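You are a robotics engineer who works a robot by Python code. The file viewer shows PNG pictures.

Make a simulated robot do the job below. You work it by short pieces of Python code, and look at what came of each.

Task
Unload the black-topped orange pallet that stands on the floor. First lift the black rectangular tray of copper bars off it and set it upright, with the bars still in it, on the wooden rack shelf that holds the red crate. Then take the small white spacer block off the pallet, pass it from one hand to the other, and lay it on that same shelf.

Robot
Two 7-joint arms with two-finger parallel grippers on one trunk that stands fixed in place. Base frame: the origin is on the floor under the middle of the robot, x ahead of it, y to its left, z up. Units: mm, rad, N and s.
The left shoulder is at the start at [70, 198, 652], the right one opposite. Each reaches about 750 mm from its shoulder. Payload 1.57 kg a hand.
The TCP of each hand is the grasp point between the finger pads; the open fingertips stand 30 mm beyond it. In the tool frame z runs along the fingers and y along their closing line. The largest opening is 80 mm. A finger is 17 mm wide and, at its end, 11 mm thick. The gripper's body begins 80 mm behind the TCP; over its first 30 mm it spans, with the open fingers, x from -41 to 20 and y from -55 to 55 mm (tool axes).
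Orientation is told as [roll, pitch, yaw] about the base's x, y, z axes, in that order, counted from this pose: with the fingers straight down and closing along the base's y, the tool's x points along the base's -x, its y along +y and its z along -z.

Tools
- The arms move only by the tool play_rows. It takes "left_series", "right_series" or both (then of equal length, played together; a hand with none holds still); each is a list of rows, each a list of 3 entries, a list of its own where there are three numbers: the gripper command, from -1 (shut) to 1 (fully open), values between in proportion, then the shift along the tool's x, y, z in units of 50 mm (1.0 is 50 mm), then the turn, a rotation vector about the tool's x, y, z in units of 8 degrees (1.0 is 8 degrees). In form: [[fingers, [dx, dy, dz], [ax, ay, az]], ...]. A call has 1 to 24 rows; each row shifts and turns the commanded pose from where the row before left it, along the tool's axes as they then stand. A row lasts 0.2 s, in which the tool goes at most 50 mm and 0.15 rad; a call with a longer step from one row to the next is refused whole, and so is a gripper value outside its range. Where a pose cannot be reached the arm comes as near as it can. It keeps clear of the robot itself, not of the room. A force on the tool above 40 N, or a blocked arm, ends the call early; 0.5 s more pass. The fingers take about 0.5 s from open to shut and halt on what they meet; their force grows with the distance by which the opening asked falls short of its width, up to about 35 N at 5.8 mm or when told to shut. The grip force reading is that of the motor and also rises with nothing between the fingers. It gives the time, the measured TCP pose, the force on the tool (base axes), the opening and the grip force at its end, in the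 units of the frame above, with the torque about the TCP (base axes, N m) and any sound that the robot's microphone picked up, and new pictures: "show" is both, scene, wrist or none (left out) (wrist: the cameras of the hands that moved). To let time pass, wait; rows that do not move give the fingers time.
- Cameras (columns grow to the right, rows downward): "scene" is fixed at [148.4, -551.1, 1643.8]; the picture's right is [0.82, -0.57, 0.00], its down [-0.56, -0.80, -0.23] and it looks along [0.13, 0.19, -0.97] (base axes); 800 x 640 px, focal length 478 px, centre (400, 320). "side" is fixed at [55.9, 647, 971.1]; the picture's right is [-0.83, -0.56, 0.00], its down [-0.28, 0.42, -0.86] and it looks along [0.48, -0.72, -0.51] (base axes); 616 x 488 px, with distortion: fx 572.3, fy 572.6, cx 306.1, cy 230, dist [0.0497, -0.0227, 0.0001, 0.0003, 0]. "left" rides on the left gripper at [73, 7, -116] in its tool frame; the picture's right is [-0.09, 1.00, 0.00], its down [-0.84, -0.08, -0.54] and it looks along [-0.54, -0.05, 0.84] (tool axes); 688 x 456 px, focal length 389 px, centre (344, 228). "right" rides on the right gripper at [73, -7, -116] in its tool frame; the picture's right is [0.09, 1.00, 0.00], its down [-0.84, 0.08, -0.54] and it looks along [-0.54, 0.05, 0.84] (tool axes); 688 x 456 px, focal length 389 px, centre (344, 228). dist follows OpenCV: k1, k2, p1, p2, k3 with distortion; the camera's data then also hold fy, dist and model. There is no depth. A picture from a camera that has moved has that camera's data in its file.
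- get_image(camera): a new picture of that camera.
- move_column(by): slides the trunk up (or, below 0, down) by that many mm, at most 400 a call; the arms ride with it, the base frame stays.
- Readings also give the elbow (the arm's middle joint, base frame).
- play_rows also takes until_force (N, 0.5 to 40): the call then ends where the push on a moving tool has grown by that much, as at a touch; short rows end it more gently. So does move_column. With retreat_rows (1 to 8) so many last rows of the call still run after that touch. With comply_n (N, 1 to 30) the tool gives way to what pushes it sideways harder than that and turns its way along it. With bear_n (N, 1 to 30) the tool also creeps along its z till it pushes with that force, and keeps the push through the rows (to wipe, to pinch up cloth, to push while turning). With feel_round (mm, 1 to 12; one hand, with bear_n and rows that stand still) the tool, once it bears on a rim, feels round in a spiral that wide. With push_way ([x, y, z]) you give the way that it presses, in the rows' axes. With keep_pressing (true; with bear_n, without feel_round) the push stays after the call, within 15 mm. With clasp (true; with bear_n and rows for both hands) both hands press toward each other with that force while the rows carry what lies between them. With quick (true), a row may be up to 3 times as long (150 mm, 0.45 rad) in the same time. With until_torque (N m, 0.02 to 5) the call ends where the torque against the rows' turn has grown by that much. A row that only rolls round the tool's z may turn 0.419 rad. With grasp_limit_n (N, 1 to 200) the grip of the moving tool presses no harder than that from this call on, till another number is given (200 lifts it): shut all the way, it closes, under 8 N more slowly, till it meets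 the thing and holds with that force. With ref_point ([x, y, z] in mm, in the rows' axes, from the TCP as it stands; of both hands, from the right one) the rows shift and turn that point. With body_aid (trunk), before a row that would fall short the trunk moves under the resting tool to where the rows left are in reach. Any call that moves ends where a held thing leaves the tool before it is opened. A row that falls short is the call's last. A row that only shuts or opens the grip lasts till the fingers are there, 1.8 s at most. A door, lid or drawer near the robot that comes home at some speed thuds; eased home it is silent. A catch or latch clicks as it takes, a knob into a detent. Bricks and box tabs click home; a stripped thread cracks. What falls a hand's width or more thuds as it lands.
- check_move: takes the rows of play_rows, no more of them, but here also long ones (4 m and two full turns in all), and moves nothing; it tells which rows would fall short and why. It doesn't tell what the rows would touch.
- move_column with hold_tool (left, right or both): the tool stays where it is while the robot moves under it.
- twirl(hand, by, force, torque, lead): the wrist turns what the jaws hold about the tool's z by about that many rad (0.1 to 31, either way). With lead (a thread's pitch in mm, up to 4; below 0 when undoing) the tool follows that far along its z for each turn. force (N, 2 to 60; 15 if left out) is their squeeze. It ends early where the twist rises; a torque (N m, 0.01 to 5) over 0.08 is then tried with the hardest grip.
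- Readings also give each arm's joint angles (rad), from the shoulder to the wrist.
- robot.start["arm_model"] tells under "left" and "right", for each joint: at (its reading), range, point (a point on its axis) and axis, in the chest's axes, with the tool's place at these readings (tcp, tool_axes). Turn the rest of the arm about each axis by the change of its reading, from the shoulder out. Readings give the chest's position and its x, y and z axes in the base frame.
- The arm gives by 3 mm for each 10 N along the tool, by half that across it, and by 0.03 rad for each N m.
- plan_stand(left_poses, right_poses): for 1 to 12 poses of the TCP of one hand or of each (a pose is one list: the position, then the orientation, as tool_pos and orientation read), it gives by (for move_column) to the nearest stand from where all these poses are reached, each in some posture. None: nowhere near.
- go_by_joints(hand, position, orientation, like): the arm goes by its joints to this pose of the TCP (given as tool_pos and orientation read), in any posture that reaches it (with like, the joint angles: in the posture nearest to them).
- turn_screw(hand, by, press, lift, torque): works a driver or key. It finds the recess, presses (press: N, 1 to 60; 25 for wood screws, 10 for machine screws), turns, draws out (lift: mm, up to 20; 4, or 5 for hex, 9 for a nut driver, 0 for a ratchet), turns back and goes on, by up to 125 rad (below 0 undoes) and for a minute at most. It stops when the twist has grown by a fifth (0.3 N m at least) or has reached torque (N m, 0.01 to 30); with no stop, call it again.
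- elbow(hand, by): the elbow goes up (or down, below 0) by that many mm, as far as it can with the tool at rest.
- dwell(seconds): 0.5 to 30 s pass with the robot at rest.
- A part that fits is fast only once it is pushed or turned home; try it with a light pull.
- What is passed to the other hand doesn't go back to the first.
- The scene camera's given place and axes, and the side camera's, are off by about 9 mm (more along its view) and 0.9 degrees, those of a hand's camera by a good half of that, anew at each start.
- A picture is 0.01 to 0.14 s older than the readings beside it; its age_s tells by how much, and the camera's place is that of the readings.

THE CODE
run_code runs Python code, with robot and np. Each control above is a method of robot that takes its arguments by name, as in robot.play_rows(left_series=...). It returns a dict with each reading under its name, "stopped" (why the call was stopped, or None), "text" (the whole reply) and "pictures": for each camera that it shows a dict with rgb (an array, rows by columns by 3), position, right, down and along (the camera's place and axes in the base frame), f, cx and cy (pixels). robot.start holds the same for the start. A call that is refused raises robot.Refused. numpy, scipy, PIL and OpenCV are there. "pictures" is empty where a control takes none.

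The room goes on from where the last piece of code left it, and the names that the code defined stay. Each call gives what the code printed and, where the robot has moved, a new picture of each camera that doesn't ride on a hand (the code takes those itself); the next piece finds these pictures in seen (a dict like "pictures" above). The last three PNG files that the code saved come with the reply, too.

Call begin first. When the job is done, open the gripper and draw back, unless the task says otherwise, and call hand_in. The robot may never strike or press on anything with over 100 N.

Request:
begin()

```text
The code runs in /workdir/runs/start0.
t: 0.0
left_tool_pos: [368.7, 129.1, 695.4]
left_orientation: [0.0, 0.001, -0.001]
left_ft_force: [0.1, 0.0, 0.2]
left_moment: [0.04, -0.01, -0.02]
left_width: 80.1
left_grasp_force: 0.1
left_joint angles: [2.175, 0.777, -1.33, 1.89, 2.246, -2.011, 1.326]
left_elbow: [229.7, 351.1, 769.0]
right_tool_pos: [390.8, -252.9, 687.2]
right_orientation: [0.002, 0.002, 0.001]
right_ft_force: [0.4, -0.1, -0.4]
right_moment: [0.0, -0.01, -0.02]
right_width: 80.0
right_grasp_force: 0.2
right_joint angles: [2.428, 1.04, -1.719, 1.841, 2.175, -2.011, 0.904]
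right_elbow: [173.9, -401.5, 758.2]
trunk travel left (down, up): [-225.0, 715.0]
chest position: [1.7, -0.3, 650.5]
chest axes: [[1.0, 0.0004, -0.0022], [-0.0004, 1.0, 0.0004], [0.0022, -0.0004, 1.0]]
at 0 s; pictures: scene, side
```

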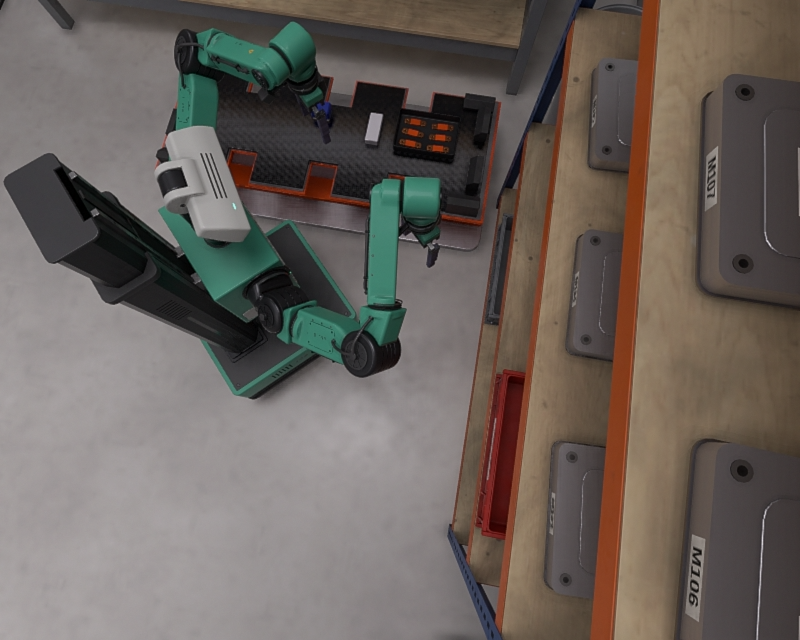

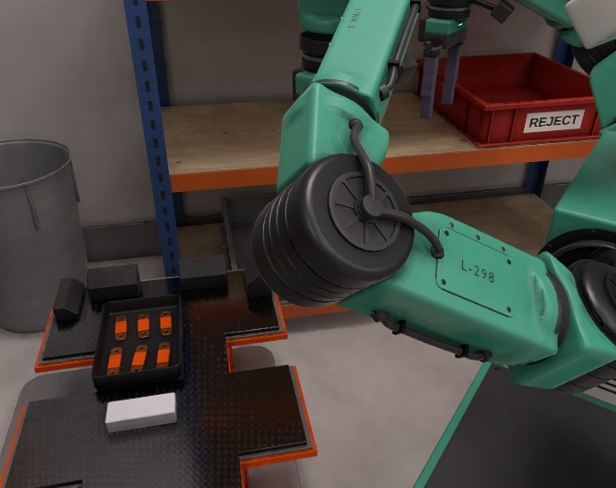

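```python
import json
from PIL import Image
s=robot.start
for k,v in s.items():
    if k!='pictures': print(k, v if k!='text' else '')
for c,p in s['pictures'].items():
    print(c,{k:v for k,v in p.items() if k!='rgb'})
for c in ['left','right']:
    r=robot.get_image(camera=c)
    print(r.keys())
    p=r['pictures'][c]
    print(c,{k:v for k,v in p.items() if k!='rgb'})
    Image.fromarray(p['rgb']).save(c+'.png')
```

```text
stopped None
text 
t 0.0
left_tool_pos [368.7, 129.1, 695.4]
left_orientation [0.0, 0.001, -0.001]
left_ft_force [0.1, 0.0, 0.2]
left_moment [0.04, -0.01, -0.02]
left_width 80.1
left_grasp_force 0.1
left_joint angles [2.175, 0.777, -1.33, 1.89, 2.246, -2.011, 1.326]
left_elbow [229.7, 351.1, 769.0]
right_tool_pos [390.8, -252.9, 687.2]
right_orientation [0.002, 0.002, 0.001]
right_ft_force [0.4, -0.1, -0.4]
right_moment [0.0, -0.01, -0.02]
right_width 80.0
right_grasp_force 0.2
right_joint angles [2.428, 1.04, -1.719, 1.841, 2.175, -2.011, 0.904]
right_elbow [173.9, -401.5, 758.2]
trunk travel left (down, up) [-225.0, 715.0]
chest position [1.7, -0.3, 650.5]
chest axes [[1.0, 0.0004, -0.0022], [-0.0004, 1.0, 0.0004], [0.0022, -0.0004, 1.0]]
arm_model {'left': {'at': [2.17398, 0.77667, -1.33012, 1.89072, 2.24694, -2.01027, 1.32593], 'range': [[-1.15192, 2.96706], [-0.40143, 2.56563], [-2.56563, 2.56563], [0.03491, 2.51327], [-2.86234, 2.86234], [-2.00713, 2.00713], [-3.00197, 3.00197]], 'point': [[68.6, 133.8, 0.4], [68.6, 198.6, 0.4], [112.5, 251.1, 30.8], [226.9, 354.5, 117.9], [266.0, 286.9, 172.6], [364.0, 130.6, 255.5], [364.2, 130.6, 200.5]], 'axis': [[0.0, -1.0, 0.0004], [-0.5691, 0.0003, 0.8223], [-0.5865, -0.7011, -0.4056], [0.69, -0.1702, -0.7035], [-0.2182, 0.8778, -0.4264], [-0.9701, -0.2427, -0.0032], [-0.0033, 0.0003, 1.0]], 'slides':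 [False, False, False, False, False, False, False], 'tcp': [364.7, 130.5, 45.5], 'tool_axes': [[-1.0, -0.0004, -0.0033], [-0.0004, 1.0, -0.0003], [0.0033, -0.0003, -1.0]]}, 'right': {'at': [2.42723, 1.04109, -1.71897, 1.8408, 2.17433, -2.01097, 0.90443], 'range': [[-1.15192, 2.96706], [-0.40143, 2.56563], [-2.56563, 2.56563], [0.03491, 2.51327], [-2.86234, 2.86234], [-2.00713, 2.00713], [-3.00197, 3.00197]], 'point': [[68.6, -133.3, 0.5], [68.6, -198.1, 0.5], [93.3, -262.8, 29.2], [169.7, -399.8, 111.4], [234.3, -354.2, 164.8], [387.5, -251.6, 247.8], [387.7, -251.6, 192.8]], 'axis': [[0.0, -1.0, 0.0004], [0.7569, -0.0002, -0.6535], [0.3302, -0.8628, 0.3828], [-0.6654, 0.0748, 0.7427], [0.5571, 0.712, 0.4274], [0.7867, -0.6173, 0.0029], [0.0031, -0.0007, -1.0]], 'slides': [False, False, False, False, False, False, False], 'tcp': [388.2, -251.7, 37.8], 'tool_axes': [[-1.0, -0.001, -0.0031], [-0.001, 1.0, -0.0007], [0.0031, -0.0007, -1.0]]}}
scene {'position': array([ 148.4, -551.1, 1643.8]), 'right': array([ 0.82  , -0.5723,  0.    ]), 'down': array([-0.5564, -0.7972, -0.2342]), 'along': array([ 0.1341,  0.1921, -0.9722]), 'f': 478.4, 'cx': 400.0, 'cy': 320.0, 'age_s': 0.111}
right {'position': array([ 320.7, -259.6,  802.3]), 'right': array([-0.0944,  0.9955, -0.001 ]), 'down': array([0.8372, 0.0799, 0.5411]), 'along': array([ 0.5388,  0.0502, -0.841 ]), 'f': 388.6, 'cx': 344.0, 'cy': 228.0, 'age_s': 0.017}
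left {'position': array([295. , 136.6, 811. ]), 'right': array([9.010e-02, 9.959e-01, 6.000e-04]), 'down': array([ 0.8382, -0.0762,  0.5401]), 'along': array([ 0.5378, -0.0482, -0.8417]), 'f': 388.6, 'cx': 344.0, 'cy': 228.0, 'age_s': 0.022}
side {'position': array([ 55.9, 647. , 971.1]), 'right': array([-0.8301, -0.5576,  0.    ]), 'down': array([-0.2829,  0.4212, -0.8617]), 'along': array([ 0.4805, -0.7153, -0.5074]), 'f': 572.3, 'cx': 306.1, 'cy': 230.0, 'fy': 572.6, 'dist': array([ 0.0497, -0.0227,  0.0001,  0.0003,  0.    ]), 'model': 'radial', 'age_s': 0.065}
dict_keys(['stopped', 'text', 'taken', 'pictures'])
left {'position': array([295. , 136.6, 811. ]), 'right': array([9.010e-02, 9.959e-01, 6.000e-04]), 'down': array([ 0.8382, -0.0762,  0.5401]), 'along': array([ 0.5378, -0.0482, -0.8417]), 'f': 388.6, 'cx': 344.0, 'cy': 228.0, 'age_s': 0.022}
dict_keys(['stopped', 'text', 'taken', 'pictures'])
right {'position': array([ 320.7, -259.6,  802.3]), 'right': array([-0.0944,  0.9955, -0.001 ]), 'down': array([0.8372, 0.0799, 0.5411]), 'along': array([ 0.5388,  0.0502, -0.841 ]), 'f': 388.6, 'cx': 344.0, 'cy': 228.0, 'age_s': 0.017}
at 0 s; pictures: left.png, right.png
```

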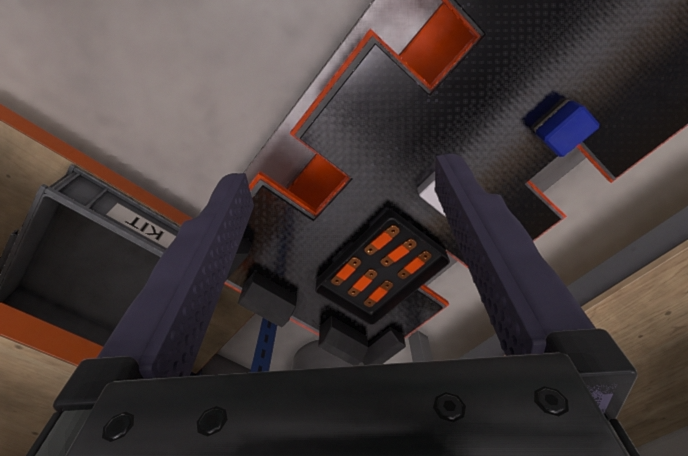

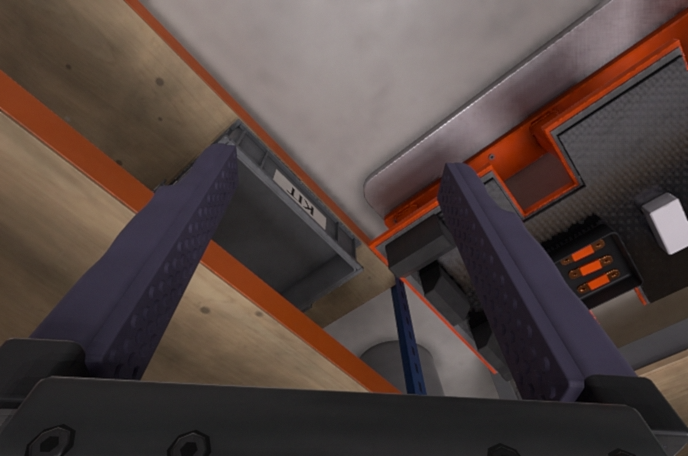

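```python
import cv2
from scipy.spatial.transform import Rotation as Rot
def ray(p,u,v):
    if 'dist' in p:
        K=np.array([[p['f'],0,p['cx']],[0,p['fy'],p['cy']],[0,0,1]])
        x,y=cv2.undistortPoints(np.array([[[u,v]]],float),K,np.array(p['dist']))[0,0]
    else:
        x=(u-p['cx'])/p['f'];y=(v-p['cy'])/p['f']
    d=np.array(p['right'])*x+np.array(p['down'])*y+np.array(p['along'])
    return np.array(p['position'],float),d/np.linalg.norm(d)
def atz(p,u,v,z):
    o,d=ray(p,u,v);return o+d*(z-o[2])/d[2]
def tri(*obs):
    A=np.zeros((3,3));b=np.zeros(3);rs=[]
    for p,u,v in obs:
        o,d=ray(p,u,v);M=np.eye(3)-np.outer(d,d);A+=M;b+=M@o;rs.append((o,M))
    X=np.linalg.solve(A,b)
    return X.round(1),[round(float(np.linalg.norm(M@(X-o))),1) for o,M in rs]
def proj(p,X):
    X=np.array(X,float)-p['position']
    x=X@p['right']/(X@p['along']);y=X@p['down']/(X@p['along'])
    if 'dist' in p:
        r2=x*x+y*y;k=1+p['dist'][0]*r2+p['dist'][1]*r2*r2;x*=k;y*=k
    return np.array([p['cx']+p['f']*x,p['cy']+p.get('fy',p['f'])*y])
from PIL import ImageDraw
def crop(p,box,sc,name,gain=1.0,step=20):
    rgb=p['rgb'].astype(float)/255
    rgb=(np.clip(rgb,0,1)**(1/gain)*255).astype(np.uint8)
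    im=Image.fromarray(rgb).crop(box)
    im=im.resize((int(im.width*sc),int(im.height*sc)),Image.BICUBIC)
    d=ImageDraw.Draw(im)
    for x in range((box[0]//step+1)*step,box[2],step):
        X=(x+.5-box[0])*sc; d.line([(X,0),(X,8)],fill=(255,255,0)); d.text((X+2,8),str(x),fill=(255,255,0))
    for y in range((box[1]//step+1)*step,box[3],step):
        Y=(y+.5-box[1])*sc; d.line([(0,Y),(8,Y)],fill=(255,255,0)); d.text((10,Y-5),str(y),fill=(255,255,0))
    im.save(name)
P0=robot.start['pictures']
crop(P0['scene'],(340,80,520,200),6,'a.png',1.5,10)
crop(P0['side'],(60,260,240,450),5,'b.png',1.5,10)
crop(P0['left'],(290,150,490,350),5,'c.png',1.5,10)
```

```text
at 0 s; pictures: a.png, b.png, c.png
```

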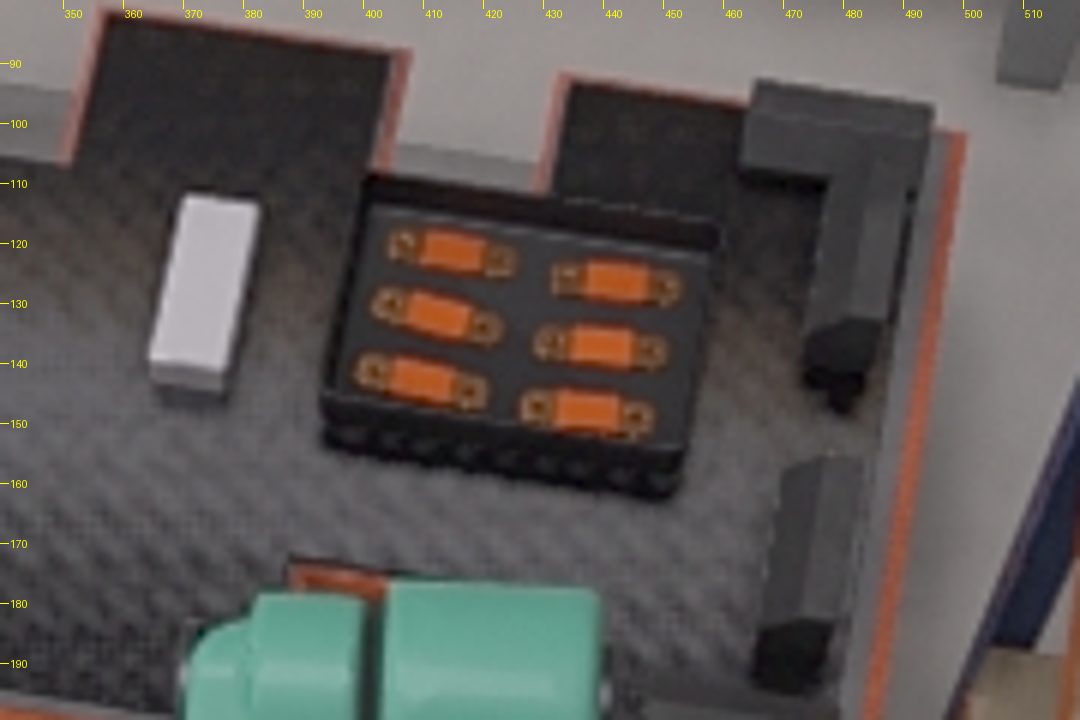

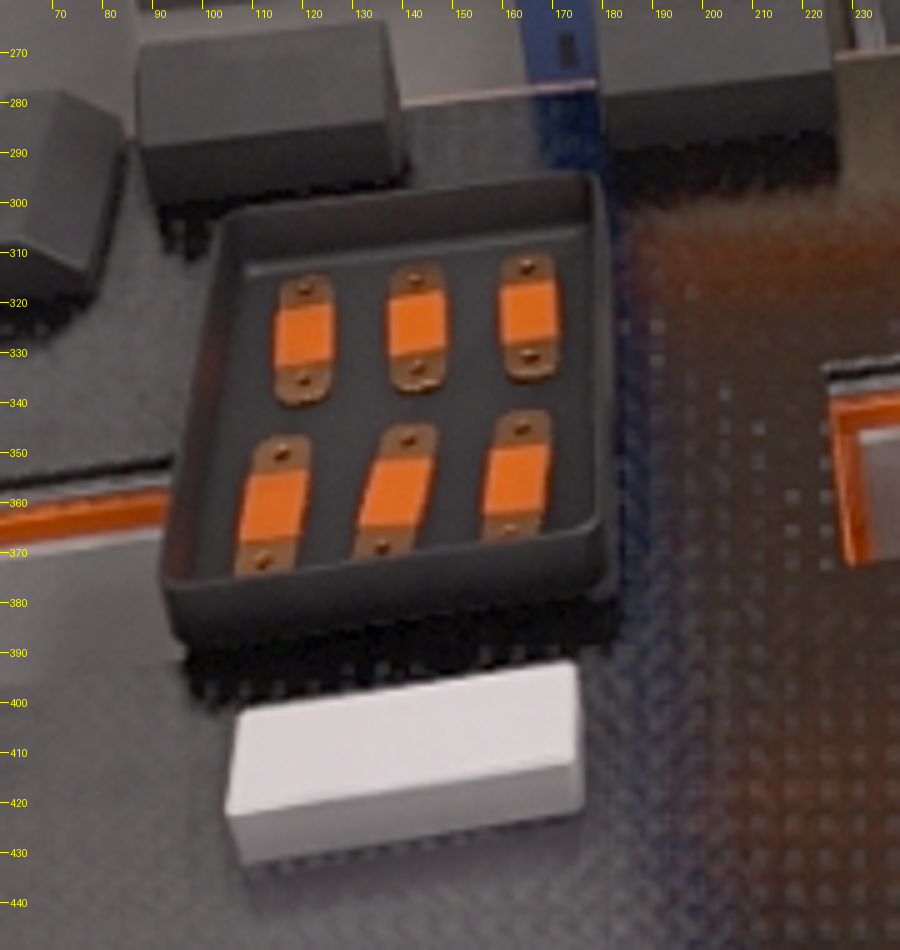

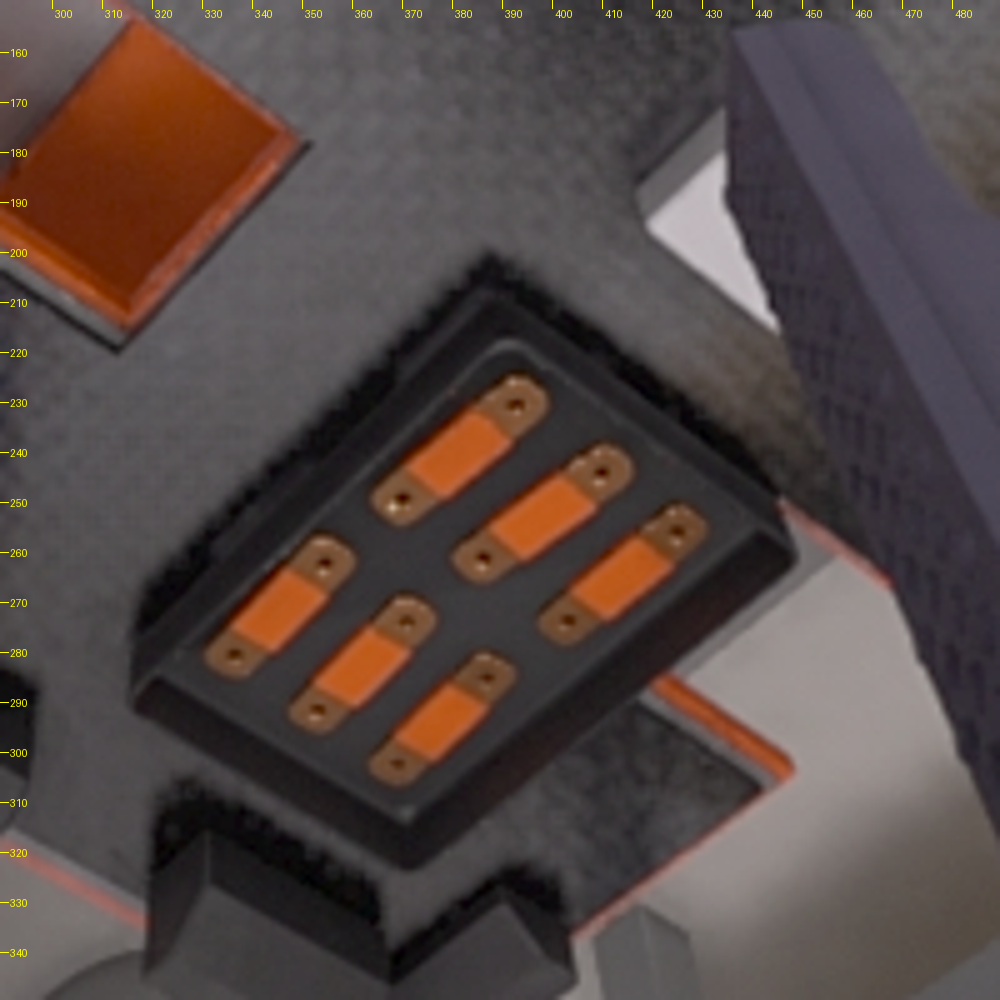

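```python
S,D,L,R=P0['scene'],P0['side'],P0['left'],P0['right']
print('A',tri((S,400.5,108.5),(D,92,377),(L,449,259)))
print('B',tri((S,459,117),(D,103,302),(L,371,324)))
print('C',tri((S,453,154),(D,179,294),(L,315,290)))
print('D',tri((S,393,145),(D,180,365),(L,391,217)))
print('bars')
print(tri((S,414.5,121.5),(D,114,361),(L,414,265)))
print(tri((S,442,126.5),(D,120,326.5),(L,378,293)))
print(tri((S,437.5,148),(D,165,322),(L,345,271)))
print(tri((S,410,143),(D,162.5,355.5),(L,381,240)))
print('block')
print(tri((S,370,111.5),(D,104.5,422)))
print(tri((S,382.5,113),(D,107,401.5)))
print(tri((S,377,141),(D,174,391.5),(L,418.5,194.5)))
print(tri((S,364,139.5),(D,175,412)))
crop(P0['side'],(120,0,616,330),2.5,'a.png',1.3,20)
crop(P0['scene'],(420,0,800,640),2,'b.png',1.3,20)
```

```text
A (array([720.1, 279.5, 298.1]), [18.2, 4.1, 16.7])
B (array([857.2, 143.3, 301.9]), [16.1, 2.7, 16.1])
C (array([758.7,  47.8, 304.6]), [17.6, 4.5, 13.9])
D (array([622.4, 183.5, 302.6]), [18.4, 5.0, 13.8])
bars
(array([738.2, 224.3, 281.3]), [17.3, 3.8, 14.6])
(array([800.4, 158.6, 280.4]), [17.6, 3.9, 15.8])
(array([741.3, 103.3, 281.6]), [18.1, 3.4, 15.5])
(array([679.7, 168.9, 281.7]), [17.9, 3.6, 14.9])
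block
(array([638.2, 327.5, 303.9]), [11.1, 11.1])
(array([667.5, 299.7, 303.8]), [11.6, 11.6])
(array([590.8, 227. , 298.1]), [18.3, 3.5, 15.2])
(array([566.5, 256.4, 302. ]), [10.7, 10.7])
at 0 s; pictures: a.png, b.png
```

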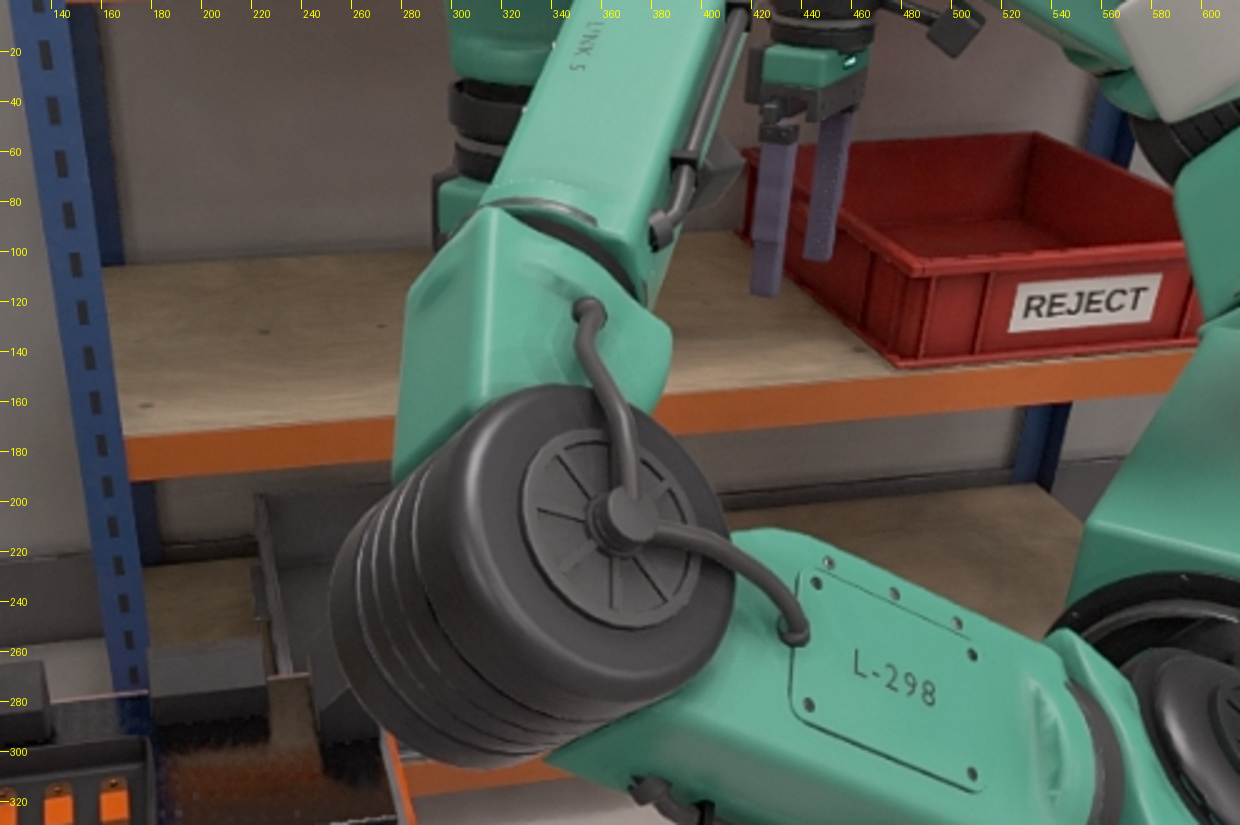

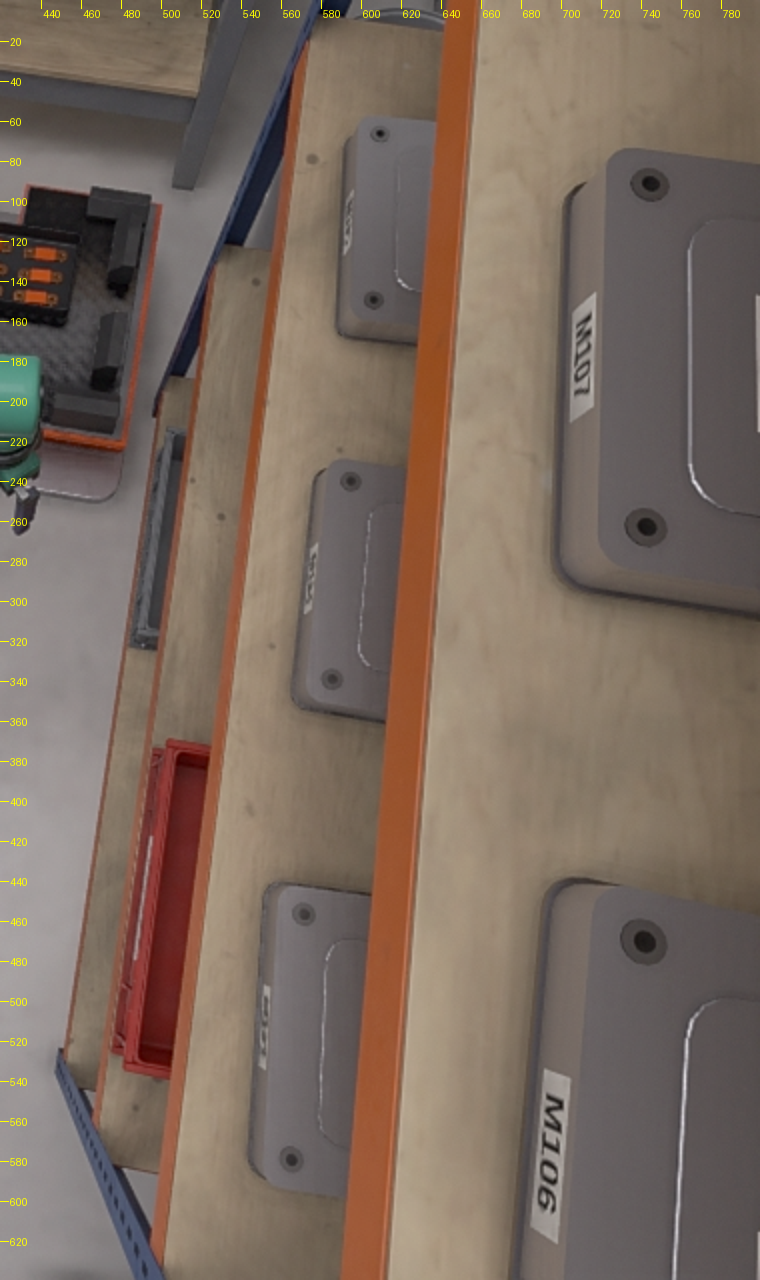

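```python
print('crate top',tri((S,503,371),(D,486,107)))
print('crate bot',tri((S,496,375),(D,478,145)))
print('shelf corner',tri((S,527,126),(D,169,174)))
print('knot1',tri((S,547,140),(D,178,162)))
print('knots',tri((S,530,258),(R,205,310)), tri((S,515.5,239.5),(R,259,314)))
for z in (480,500,520,540):
    print(z,'side edge',atz(D,169,174,z).round(),atz(D,590,139,z).round(),'scene edge',atz(S,526,132,z).round(),atz(S,468,562,z).round(),'right',atz(R,0,100,z).round(),atz(R,380,392,z).round())
    print('   back',atz(D,168,105,z).round(),atz(D,410,92,z).round())
for z in (800,850,900,950,1000):
    print(z,'upper edge',atz(S,572,25,z).round(),atz(S,499,635,z).round(), atz(D,200,1,z).round())
```

```text
crate top (array([ 412.4, -569.7,  570.2]), [6.5, 6.5])
crate bot (array([ 415.2, -568.9,  482.3]), [5.9, 5.9])
shelf corner (array([896.1, -79.5, 482.9]), [14.9, 14.9])
knot1 (array([ 924.1, -139.2,  477. ]), [9.1, 9.1])
knots (array([ 673.1, -385.2,  472. ]), [11.3, 11.3]) (array([ 678.4, -322.4,  465.7]), [10.7, 10.7])
480 side edge [875. -76. 480.] [ 212. -745.  480.] scene edge [900. -82. 480.] [ 116. -863.  480.] right [ 430. -531.  480.] [ 785. -167.  480.]
   back [1193. -385.  480.] [ 707. -851.  480.]
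500 side edge [842. -46. 500.] [ 205. -689.  500.] scene edge [887. -90. 500.] [ 116. -858.  500.] right [ 424. -514.  500.] [ 757. -173.  500.]
   back [1147. -343.  500.] [ 680. -790.  500.]
520 side edge [809. -17. 520.] [ 199. -632.  520.] scene edge [875. -98. 520.] [ 117. -852.  520.] right [ 417. -497.  520.] [ 728. -178.  520.]
   back [1100. -301.  520.] [ 654. -729.  520.]
540 side edge [775.  12. 540.] [ 193. -575.  540.] scene edge [ 862. -106.  540.] [ 117. -847.  540.] right [ 410. -480.  540.] [ 699. -184.  540.]
   back [1054. -259.  540.] [ 627. -668.  540.]
800 upper edge [935. -64. 800.] [ 102. -889.  800.] [ 826. -158.  800.]
850 upper edge [889. -93. 850.] [ 104. -869.  850.] [601.  77. 850.]
900 upper edge [ 842. -122.  900.] [ 107. -849.  900.] [376. 312. 900.]
950 upper edge [ 795. -151.  950.] [ 110. -829.  950.] [151. 548. 950.]
1000 upper edge [ 749. -179. 1000.] [ 113. -809. 1000.] [ -74.  783. 1000.]
at 0 s; pictures: none, as the robot has not moved
```

```python
from scipy.optimize import least_squares
AM=robot.start['arm_model']
R0=np.diag([-1.,1,-1])
def o2R(o): return Rot.from_euler('xyz',o).as_matrix()@R0
def R2o(Rm): return Rot.from_matrix(Rm@R0.T).as_euler('xyz')
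def fk(hand,q,chest=(1.7,-0.3,650.5),full=False):
    m=AM[hand];Rm=np.eye(3);t=np.zeros(3);pts=[]
    for i in range(7):
        p=np.array(m['point'][i]);a=np.array(m['axis'][i]);a=a/np.linalg.norm(a)
        pts.append(Rm@p+t+chest)
        Ri=Rot.from_rotvec(a*(q[i]-m['at'][i])).as_matrix()
        t=t+Rm@(p-Ri@p);Rm=Rm@Ri
    P=Rm@np.array(m['tcp'])+t+chest
    T=Rm@np.array(m['tool_axes']).T
    return (P,T,np.array(pts)) if full else (P,T)
def ik(hand,P,T,cz,q0):
    rg=np.array(AM[hand]['range']);ch=np.array([1.7,-0.3,cz])
    def f(q):
        p,t=fk(hand,q,ch)
        return np.r_[(p-P)/100,Rot.from_matrix(t@T.T).as_rotvec(),0.003*(q-q0)]
    r=least_squares(f,np.clip(q0,rg[:,0]+.06,rg[:,1]-.06),bounds=(rg[:,0]+.05,rg[:,1]-.05),max_nfev=60)
    return r.x,np.linalg.norm(r.fun[:6])
def iks(hand,P,T,cz,n=12,seed=0):
    rs=np.random.RandomState(seed);rg=np.array(AM[hand]['range']);out=[]
    for i in range(n):
        q,e=ik(hand,np.array(P,float),T,cz,rs.uniform(rg[:,0],rg[:,1]))
        if e<0.01: out.append(q)
    return out
def TR(yaw,tilt,camup=True):
    # fingers point along heading yaw (deg), tilted from straight down by tilt (deg)
    y=np.radians(yaw);t=np.radians(tilt)
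    h=np.array([np.cos(y),np.sin(y),0]);z=h*np.sin(t)+np.array([0,0,-np.cos(t)])
    x=h*np.cos(t)+np.array([0,0,np.sin(t)])
    if not camup:x=-x
    return np.column_stack([x,np.cross(z,x),z])
np.set_printoptions(precision=2,suppress=True,linewidth=160)
print(fk('left',robot.start['left_joint angles']))
for name,h,P,T,cz in [('pickL up','left',(690,115,303),TR(-45,45),450),('pickL dn','left',(690,115,303),TR(-45,45,False),450),
   ('hoL','left',(350,0,560),TR(-90,45),650),('hoR','right',(487,0,560),TR(90,45),650),('shelfR','right',(566,-566,515),TR(-45,45),650)]:
    print(name)
    for q in iks(h,P,T,cz):
        print('  ',q,'elbow',fk(h,q,np.array([1.7,-.3,cz]),True)[2][3].round())
```

```text
(array([366.6 , 130.53, 696.49]), array([[-1., -0.,  0.],
       [-0.,  1., -0.],
       [-0., -0., -1.]]))
pickL up
   [ 1.29  0.36 -0.77  0.6  -1.76  1.12 -0.8 ] elbow [307. 269. 402.]
   [ 1.57  0.47 -1.74  0.65 -0.87  0.87 -0.86] elbow [305. 288. 446.]
   [ 1.09  0.09 -0.26  1.01  0.72 -1.39  2.62] elbow [304. 213. 359.]
   [ 1.74 -0.35  1.87  0.61 -1.15 -1.19  1.97] elbow [312. 137. 483.]
   [ 1.35 -0.35  0.8   0.77 -0.25 -1.42  2.18] elbow [310. 131. 418.]
   [ 1.24 -0.28  0.48  0.84  0.02 -1.46  2.28] elbow [309. 143. 394.]
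   [ 1.16  0.18 -0.09  0.66 -2.38  1.3  -0.88] elbow [307. 240. 377.]
pickL dn
   [ 1.6   0.47 -1.83  0.66 -0.78  0.85  2.27] elbow [305. 288. 451.]
   [ 1.26 -0.31  1.05  0.92  2.81  1.46  1.87] elbow [308. 145. 388.]
   [ 1.13  0.28 -0.58  1.07  1.01 -1.27 -0.39] elbow [302. 252. 369.]
   [ 1.35 -0.35  0.8   0.77 -0.25 -1.42 -0.97] elbow [310. 131. 418.]
   [ 1.09  0.07 -0.22  1.    0.68 -1.4  -0.54] elbow [304. 208. 359.]
   [ 1.15  0.3  -0.63  1.07  1.05 -1.25 -0.38] elbow [302. 257. 371.]
hoL
   [ 1.05  0.87 -0.85  2.02 -1.34  1.3  -0.54] elbow [233. 376. 578.]
   [ 1.6   1.04 -1.49  2.05 -1.05  1.   -0.68] elbow [220. 400. 657.]
   [ 1.24  1.02 -0.96  2.43  1.85 -1.14  2.95] elbow [218. 399. 617.]
   [ 1.77  1.05 -1.69  2.06 -0.96  0.94 -0.73] elbow [216. 401. 677.]
   [ 1.35  1.   -1.2   2.04 -1.17  1.12 -0.61] elbow [226. 394. 625.]
   [ 0.61  0.23 -0.22  2.03 -1.86  1.96 -0.56] elbow [234. 249. 466.]
   [ 1.36  1.   -1.21  2.04 -1.17  1.11 -0.61] elbow [226. 394. 626.]
hoR
   [ 1.22  0.57 -0.94  1.34 -1.35  1.43 -0.9 ] elbow [ 285. -315.  591.]
   [ 1.59  0.71 -1.53  1.38 -0.92  1.16 -1.01] elbow [ 278. -340.  657.]
   [ 1.04  0.47 -0.64  1.79  1.57 -1.59  2.66] elbow [ 280. -296.  553.]
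   [ 1.16  0.58 -0.81  1.78  1.7  -1.45  2.66] elbow [ 279. -319.  581.]
   [ 1.87  0.7  -1.94  1.43 -0.61  1.01 -1.16] elbow [ 271. -341.  702.]
   [ 0.86  0.08 -0.29  1.77  1.2  -1.96  2.6 ] elbow [ 277. -210.  508.]
   [ 0.86  0.08 -0.29  1.77  1.2  -1.96  2.6 ] elbow [ 277. -210.  508.]
   [ 0.92  0.14 -0.22  1.36 -2.    1.88 -0.94] elbow [ 284. -227.  521.]
   [ 1.53  0.7  -1.44  1.38 -0.98  1.19 -0.99] elbow [ 279. -338.  647.]
shelfR
   [ 0.98  1.14 -0.52  1.09 -2.43  1.21  0.55] elbow [ 181. -420.  606.]
   [ 0.89  0.32  0.73  1.32  2.81  1.37 -0.16] elbow [ 264. -295.  522.]
   [ 1.43 -0.04  1.26  1.04 -1.16 -0.99  2.95] elbow [ 320. -214.  625.]
   [-0.66  2.2   0.1   1.47  1.27 -0.65 -1.72] elbow [ 184. -399.  751.]
   [ 0.91  1.15 -0.75  1.39  0.66 -1.24 -2.19] elbow [ 177. -419.  594.]
   [ 0.93  0.29  0.4   1.17 -0.34 -1.35 -2.95] elbow [ 275. -281.  531.]
   [ 0.74  0.82 -0.21  1.32  0.32 -1.38 -2.47] elbow [ 208. -378.  540.]
   [ 1.43 -0.04  1.26  1.04 -1.16 -0.99  2.95] elbow [ 320. -214.  625.]
   [ 0.76  0.87  0.09  1.17 -2.81  1.35  0.33] elbow [ 201. -390.  555.]
   [ 2.29  0.27  2.46  1.47  1.18  0.16 -0.84] elbow [ 262. -281.  791.]
   [ 1.11  1.19 -0.73  1.08 -2.34  1.17  0.59] elbow [ 179. -423.  620.]
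at 0 s; pictures: none, as the robot has not moved
```

```python
ST=dict(robot.start)
GR={'left':1.0,'right':1.0}
def upd(r):
    for k,v in r.items():
        if k not in('pictures',): ST[k]=v
    return r
def pose(h): return np.array(ST[h+'_tool_pos'],float),o2R(ST[h+'_orientation'])
def mkrows(P,T,wps,g,step=40,astep=0.12,n=None):
    rows=[]
    for P1,T1 in wps:
        P1=np.array(P1,float)
        rv=Rot.from_matrix(T.T@T1).as_rotvec()
        k=n or max(1,int(np.ceil(max(np.linalg.norm(P1-P)/step,np.linalg.norm(rv)/astep))))
        dP=(P1-P)/k;dR=Rot.from_rotvec(rv/k).as_matrix()
        for i in range(k):
            rows.append([float(g),(T.T@dP/50).tolist(),(rv/k/np.radians(8)).tolist()])
            T=T@dR
        P=P1
    return rows
def rep(r,hs=('left','right')):
    print('t',r.get('t'),'stopped',r['stopped'])
    for h in hs:
        print(' ',h,r[h+'_tool_pos'],r[h+'_orientation'],'F',r[h+'_ft_force'],'M',r[h+'_moment'],'w',r[h+'_width'],'gf',r[h+'_grasp_force'],'\n    q',r[h+'_joint angles'],'elb',r[h+'_elbow'])
def go(h,P1=None,T1=None,g=None,step=40,astep=0.12,wps=None,quiet=False,**kw):
    P,T=pose(h)
    if g is not None: GR[h]=g
    if wps is None: wps=[(P if P1 is None else P1,T if T1 is None else T1)]
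    rows=mkrows(P,T,wps,GR[h],step,astep)
    for i in range(0,len(rows),24):
        r=upd(robot.play_rows(**{h+'_series':rows[i:i+24]},**kw))
        if r['stopped']: break
    if not quiet or r['stopped']: rep(r,(h,))
    Pn,Tn=pose(h)
    e=np.linalg.norm(Pn-wps[-1][0]);ea=np.linalg.norm(Rot.from_matrix(Tn.T@wps[-1][1]).as_rotvec())
    if e>3 or ea>0.03: print('  ERR',round(e,1),round(ea,3),r['text'][:400])
    return r
def chk(h,wps):
    P,T=pose(h)
    rows=mkrows(P,T,wps,GR[h],200,0.5)
    r=robot.check_move(**{h+'_series':rows});print(r['text']);return r
PICS={}
def snap(c,name=None,save=True):
    p=robot.get_image(camera=c)['pictures'][c]
    if c in('left','right'): p['tcp']=pose(c)
    if name:
        PICS[name]=p
        if save: Image.fromarray(p['rgb']).save(name+'.png')
    return p
PICS['L0']=L;PICS['R0']=R
r=go('left',(490,170,560),TR(0,0,False))
print(r['text'])
snap('left','L1');
```

```text
t 2.1 stopped None
  left [490.5, 172.7, 558.0] [0.0, 0.001, 0.0] F [0.1, 0.1, 0.0] M [0.0, 0.0, 0.01] w 80.1 gf 0.1 
    q [1.957, 0.763, -1.669, 1.703, 1.869, -1.702, 0.948] elb [256.5, 351.2, 722.3]
  ERR 3.4 0.001 t: 2.1
left_tool_pos: [490.5, 172.7, 558.0]
left_orientation: [0.0, 0.001, 0.0]
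left_ft_force: [0.1, 0.1, 0.0]
left_moment: [0.0, 0.0, 0.01]
left_width: 80.1
left_grasp_force: 0.1
left_joint angles: [1.957, 0.763, -1.669, 1.703, 1.869, -1.702, 0.948]
left_elbow: [256.5, 351.2, 722.3]
right_tool_pos: [390.6, -253.0, 687.3]
right_orientation: [0.002, 0.002, 0.001]
right_ft_force: [0.4, -0.4, -0.4]
r
t: 2.1
left_tool_pos: [490.5, 172.7, 558.0]
left_orientation: [0.0, 0.001, 0.0]
left_ft_force: [0.1, 0.1, 0.0]
left_moment: [0.0, 0.0, 0.01]
left_width: 80.1
left_grasp_force: 0.1
left_joint angles: [1.957, 0.763, -1.669, 1.703, 1.869, -1.702, 0.948]
left_elbow: [256.5, 351.2, 722.3]
right_tool_pos: [390.6, -253.0, 687.3]
right_orientation: [0.002, 0.002, 0.001]
right_ft_force: [0.4, -0.4, -0.4]
right_moment: [-0.02, 0.02, 0.01]
right_width: 80.0
right_grasp_force: 0.0
right_joint angles: [2.428, 1.04, -1.717, 1.84, 2.176, -2.012, 0.904]
right_elbow: [172.1, -396.0, 760.2]
left joints allow a turn about the tool's z of: [3.84, -2.094]
trunk travel left (down, up): [-225.0, 715.0]
chest position: [1.9, -0.3, 650.4]
chest axes: [[1.0, 0.0, -0.0025], [0.0, 1.0, 0.0003], [0.0025, -0.0003, 1.0]]
at 2 s; pictures: scene, side, L1.png
```

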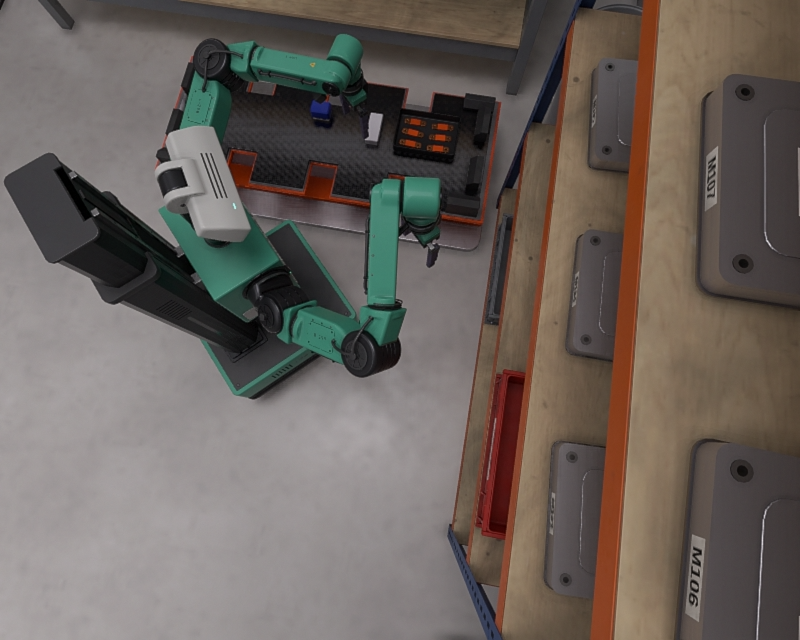

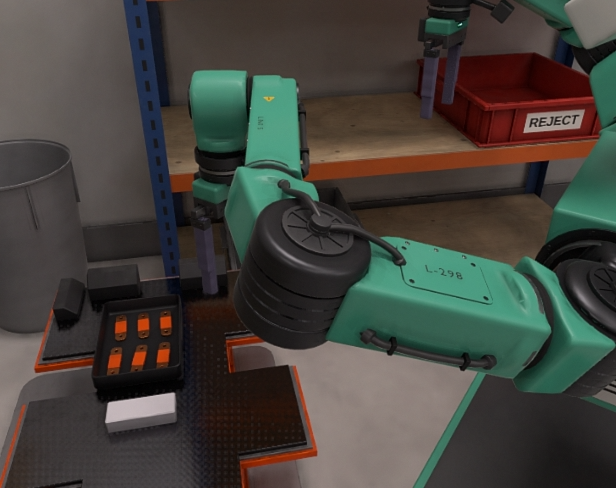

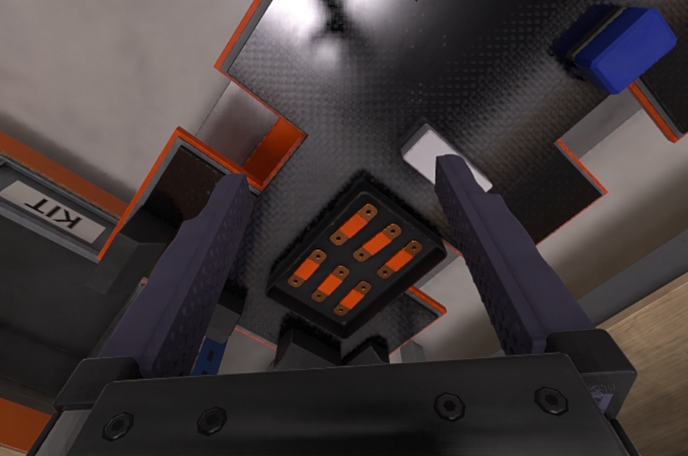

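```python
r=go('left',(520,240,500),TR(-25,10,False))
snap('left','L2');
r=go('left',(560,80,500),TR(35,10,False))
snap('left','L3');
```

```text
t 3.4 stopped None
  left [517.5, 240.0, 502.9] [0.005, -0.174, -0.441] F [-0.3, 0.7, 0.8] M [0.0, -0.02, -0.02] w 80.1 gf 0.1 
    q [1.815, 1.014, -1.691, 1.805, 1.653, -1.463, 0.347] elb [221.6, 398.7, 685.7]
  ERR 3.8 0.006 t: 3.4
left_tool_pos: [517.5, 240.0, 502.9]
left_orientation: [0.005, -0.174, -0.441]
left_ft_force: [-0.3, 0.7, 0.8]
left_moment: [0.0, -0.02, -0.02]
left_width: 80.1
left_grasp_force: 0.1
left_joint angles: [1.815, 1.014, -1.691, 1.805, 1.653, -1.463, 0.347]
left_elbow: [221.6, 398.7, 685.7]
right_tool_pos: [390.6, -252.8, 687.4]
right_orientation: [0.002, 0.002, 0.001]
right_ft_force: [1.0, 0.5
t 5.8 stopped None
  left [560.3, 77.2, 499.7] [0.001, -0.169, 0.618] F [0.0, -0.1, -0.3] M [0.03, 0.02, 0.0] w 80.1 gf 0.1 
    q [1.805, 0.347, -1.735, 1.391, 1.632, -1.539, 1.646] elb [310.3, 256.4, 703.8]
at 6 s; pictures: scene, side, L2.png, L3.png
```

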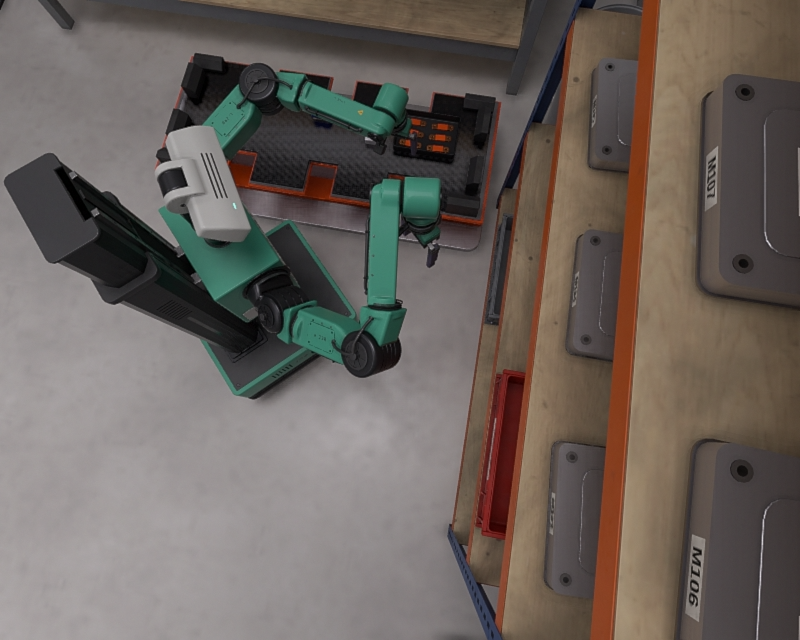

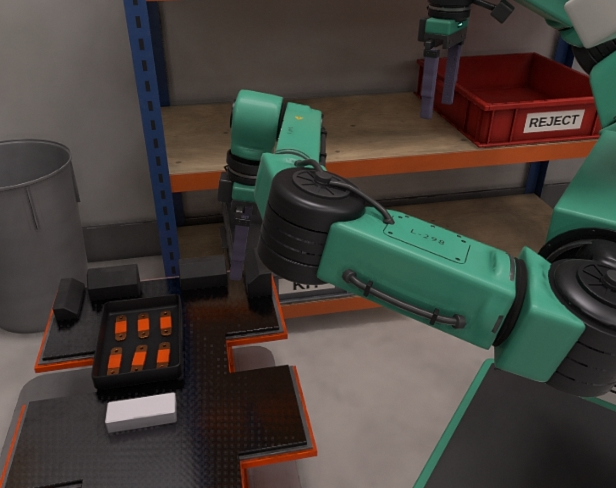

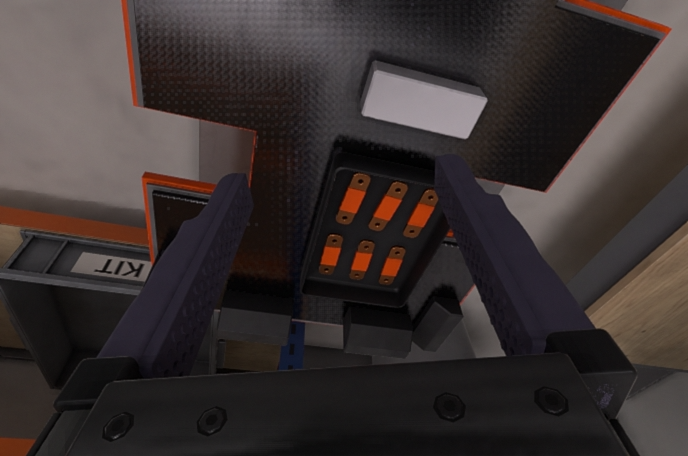

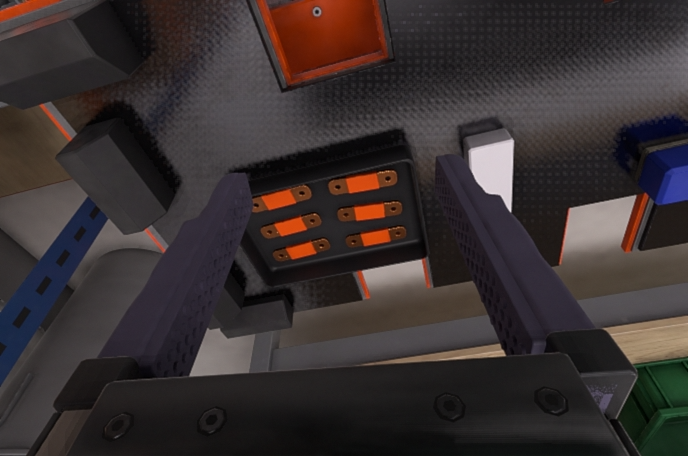

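```python
wps=[((560,180,500),TR(-45,45,True))]
chk('left',wps)
P,T=pose('left')
q=np.array(ST['left_joint angles'])
rv=Rot.from_matrix(T.T@wps[0][1]).as_rotvec();print(rv)
for s in np.linspace(0,1,7):
    q,e=ik('left',P+(np.array(wps[0][0])-P)*s,T@Rot.from_rotvec(rv*s).as_matrix(),650.5,q);print(q,round(e,3))
```

```text
every row is in reach
[ 0.54  0.7  -1.71]
[ 1.8   0.34 -1.74  1.37  1.63 -1.54  1.64] 0.0
[ 1.78  0.47 -1.69  1.43  1.7  -1.47  1.84] 0.0
[ 1.76  0.61 -1.66  1.5   1.74 -1.37  2.06] 0.0
[ 1.74  0.76 -1.64  1.6   1.77 -1.25  2.28] 0.0
[ 1.71  0.91 -1.63  1.71  1.77 -1.1   2.52] 0.0
[ 1.68  1.06 -1.64  1.83  1.73 -0.93  2.78] 0.0
[ 2.35  0.96 -2.5   1.92  2.04 -0.44  2.95] 0.0
at 6 s; pictures: scene, side
```

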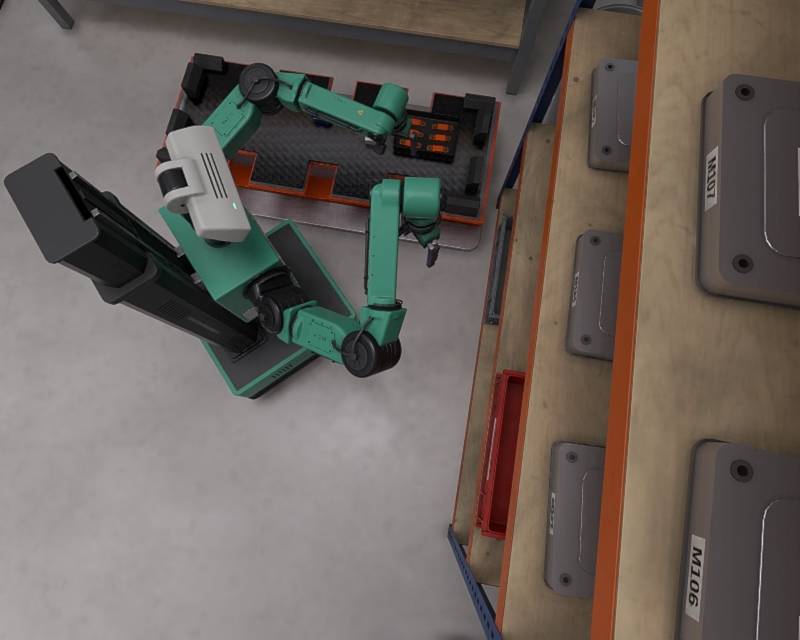

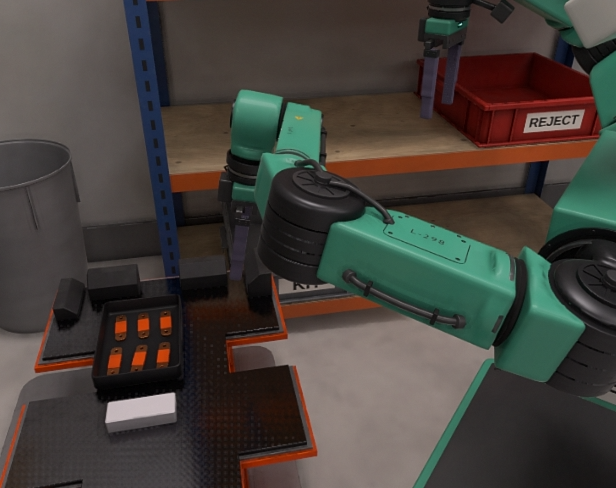

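```python
def cz(): return ST['chest position'][2]
def sweep(h,q1,n=9):
    q0=np.array(ST[h+'_joint angles'])
    for s in np.linspace(0,1,n):
        P,T,pts=fk(h,q0+(q1-q0)*s,np.array(ST['chest position']),True)
        cam=P+T@np.array([73,0,-116])
        print('tip',(P+30*T[:,2]).round(),'cam',cam.round(),'wrist',pts[5].round(),'elbow',pts[3].round())
Pt=np.array([600,190,520.]);Tt=TR(-45,35,True)
q1,e=ik('left',Pt,Tt,cz(),np.array([1.7,0.8,-1.7,1.3,-1.0,0.9,-0.5]));print(q1,e)
sweep('left',q1)
```

```text
[ 1.74  0.89 -1.78  1.17 -1.11  1.03 -0.62] 2.757874090928756e-06
tip [563.  80. 473.] cam [483.  24. 604.] wrist [529.  57. 709.] elbow [308. 257. 704.]
tip [670.  95. 526.] cam [532.  69. 610.] wrist [538.  91. 726.] elbow [304. 274. 701.]
tip [741. 107. 609.] cam [579. 119. 627.] wrist [540. 122. 739.] elbow [299. 290. 698.]
tip [767. 104. 691.] cam [618. 165. 661.] wrist [538. 150. 747.] elbow [292. 306. 694.]
tip [755.  84. 740.] cam [642. 196. 705.] wrist [533. 175. 749.] elbow [285. 321. 691.]
tip [724.  60. 736.] cam [646. 203. 741.] wrist [527. 198. 744.] elbow [277. 336. 687.]
tip [688.  55. 679.] cam [636. 193. 750.] wrist [522. 221. 732.] elbow [267. 350. 684.]
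tip [653.  91. 589.] cam [618. 182. 720.] wrist [518. 246. 714.] elbow [257. 363. 680.]
tip [611. 177. 495.] cam [594. 194. 657.] wrist [514. 275. 692.] elbow [245. 376. 676.]
at 6 s; pictures: none, as the robot has not moved
```

```python
r=upd(robot.go_by_joints(hand='left',position=Pt.tolist(),orientation=R2o(Tt).tolist(),like=q1.tolist()));rep(r)
snap('left','L4');
```

```text
t 9.3 stopped None
  left [598.7, 190.5, 520.1] [-0.001, 0.613, 2.357] F [0.2, -0.6, -0.6] M [-0.01, 0.01, -0.03] w 80.1 gf 0.1 
    q [1.794, 0.897, -1.838, 1.189, -1.07, 1.012, -0.618] elb [243.2, 375.1, 678.9]
  right [390.6, -252.7, 687.4] [0.002, 0.002, 0.001] F [-0.3, -0.6, -0.8] M [-0.02, 0.0, 0.02] w 80.0 gf 0.1 
    q [2.44, 1.031, -1.724, 1.826, 2.183, -2.018, 0.901] elb [173.9, -394.4, 758.3]
at 9 s; pictures: scene, side, L4.png
```

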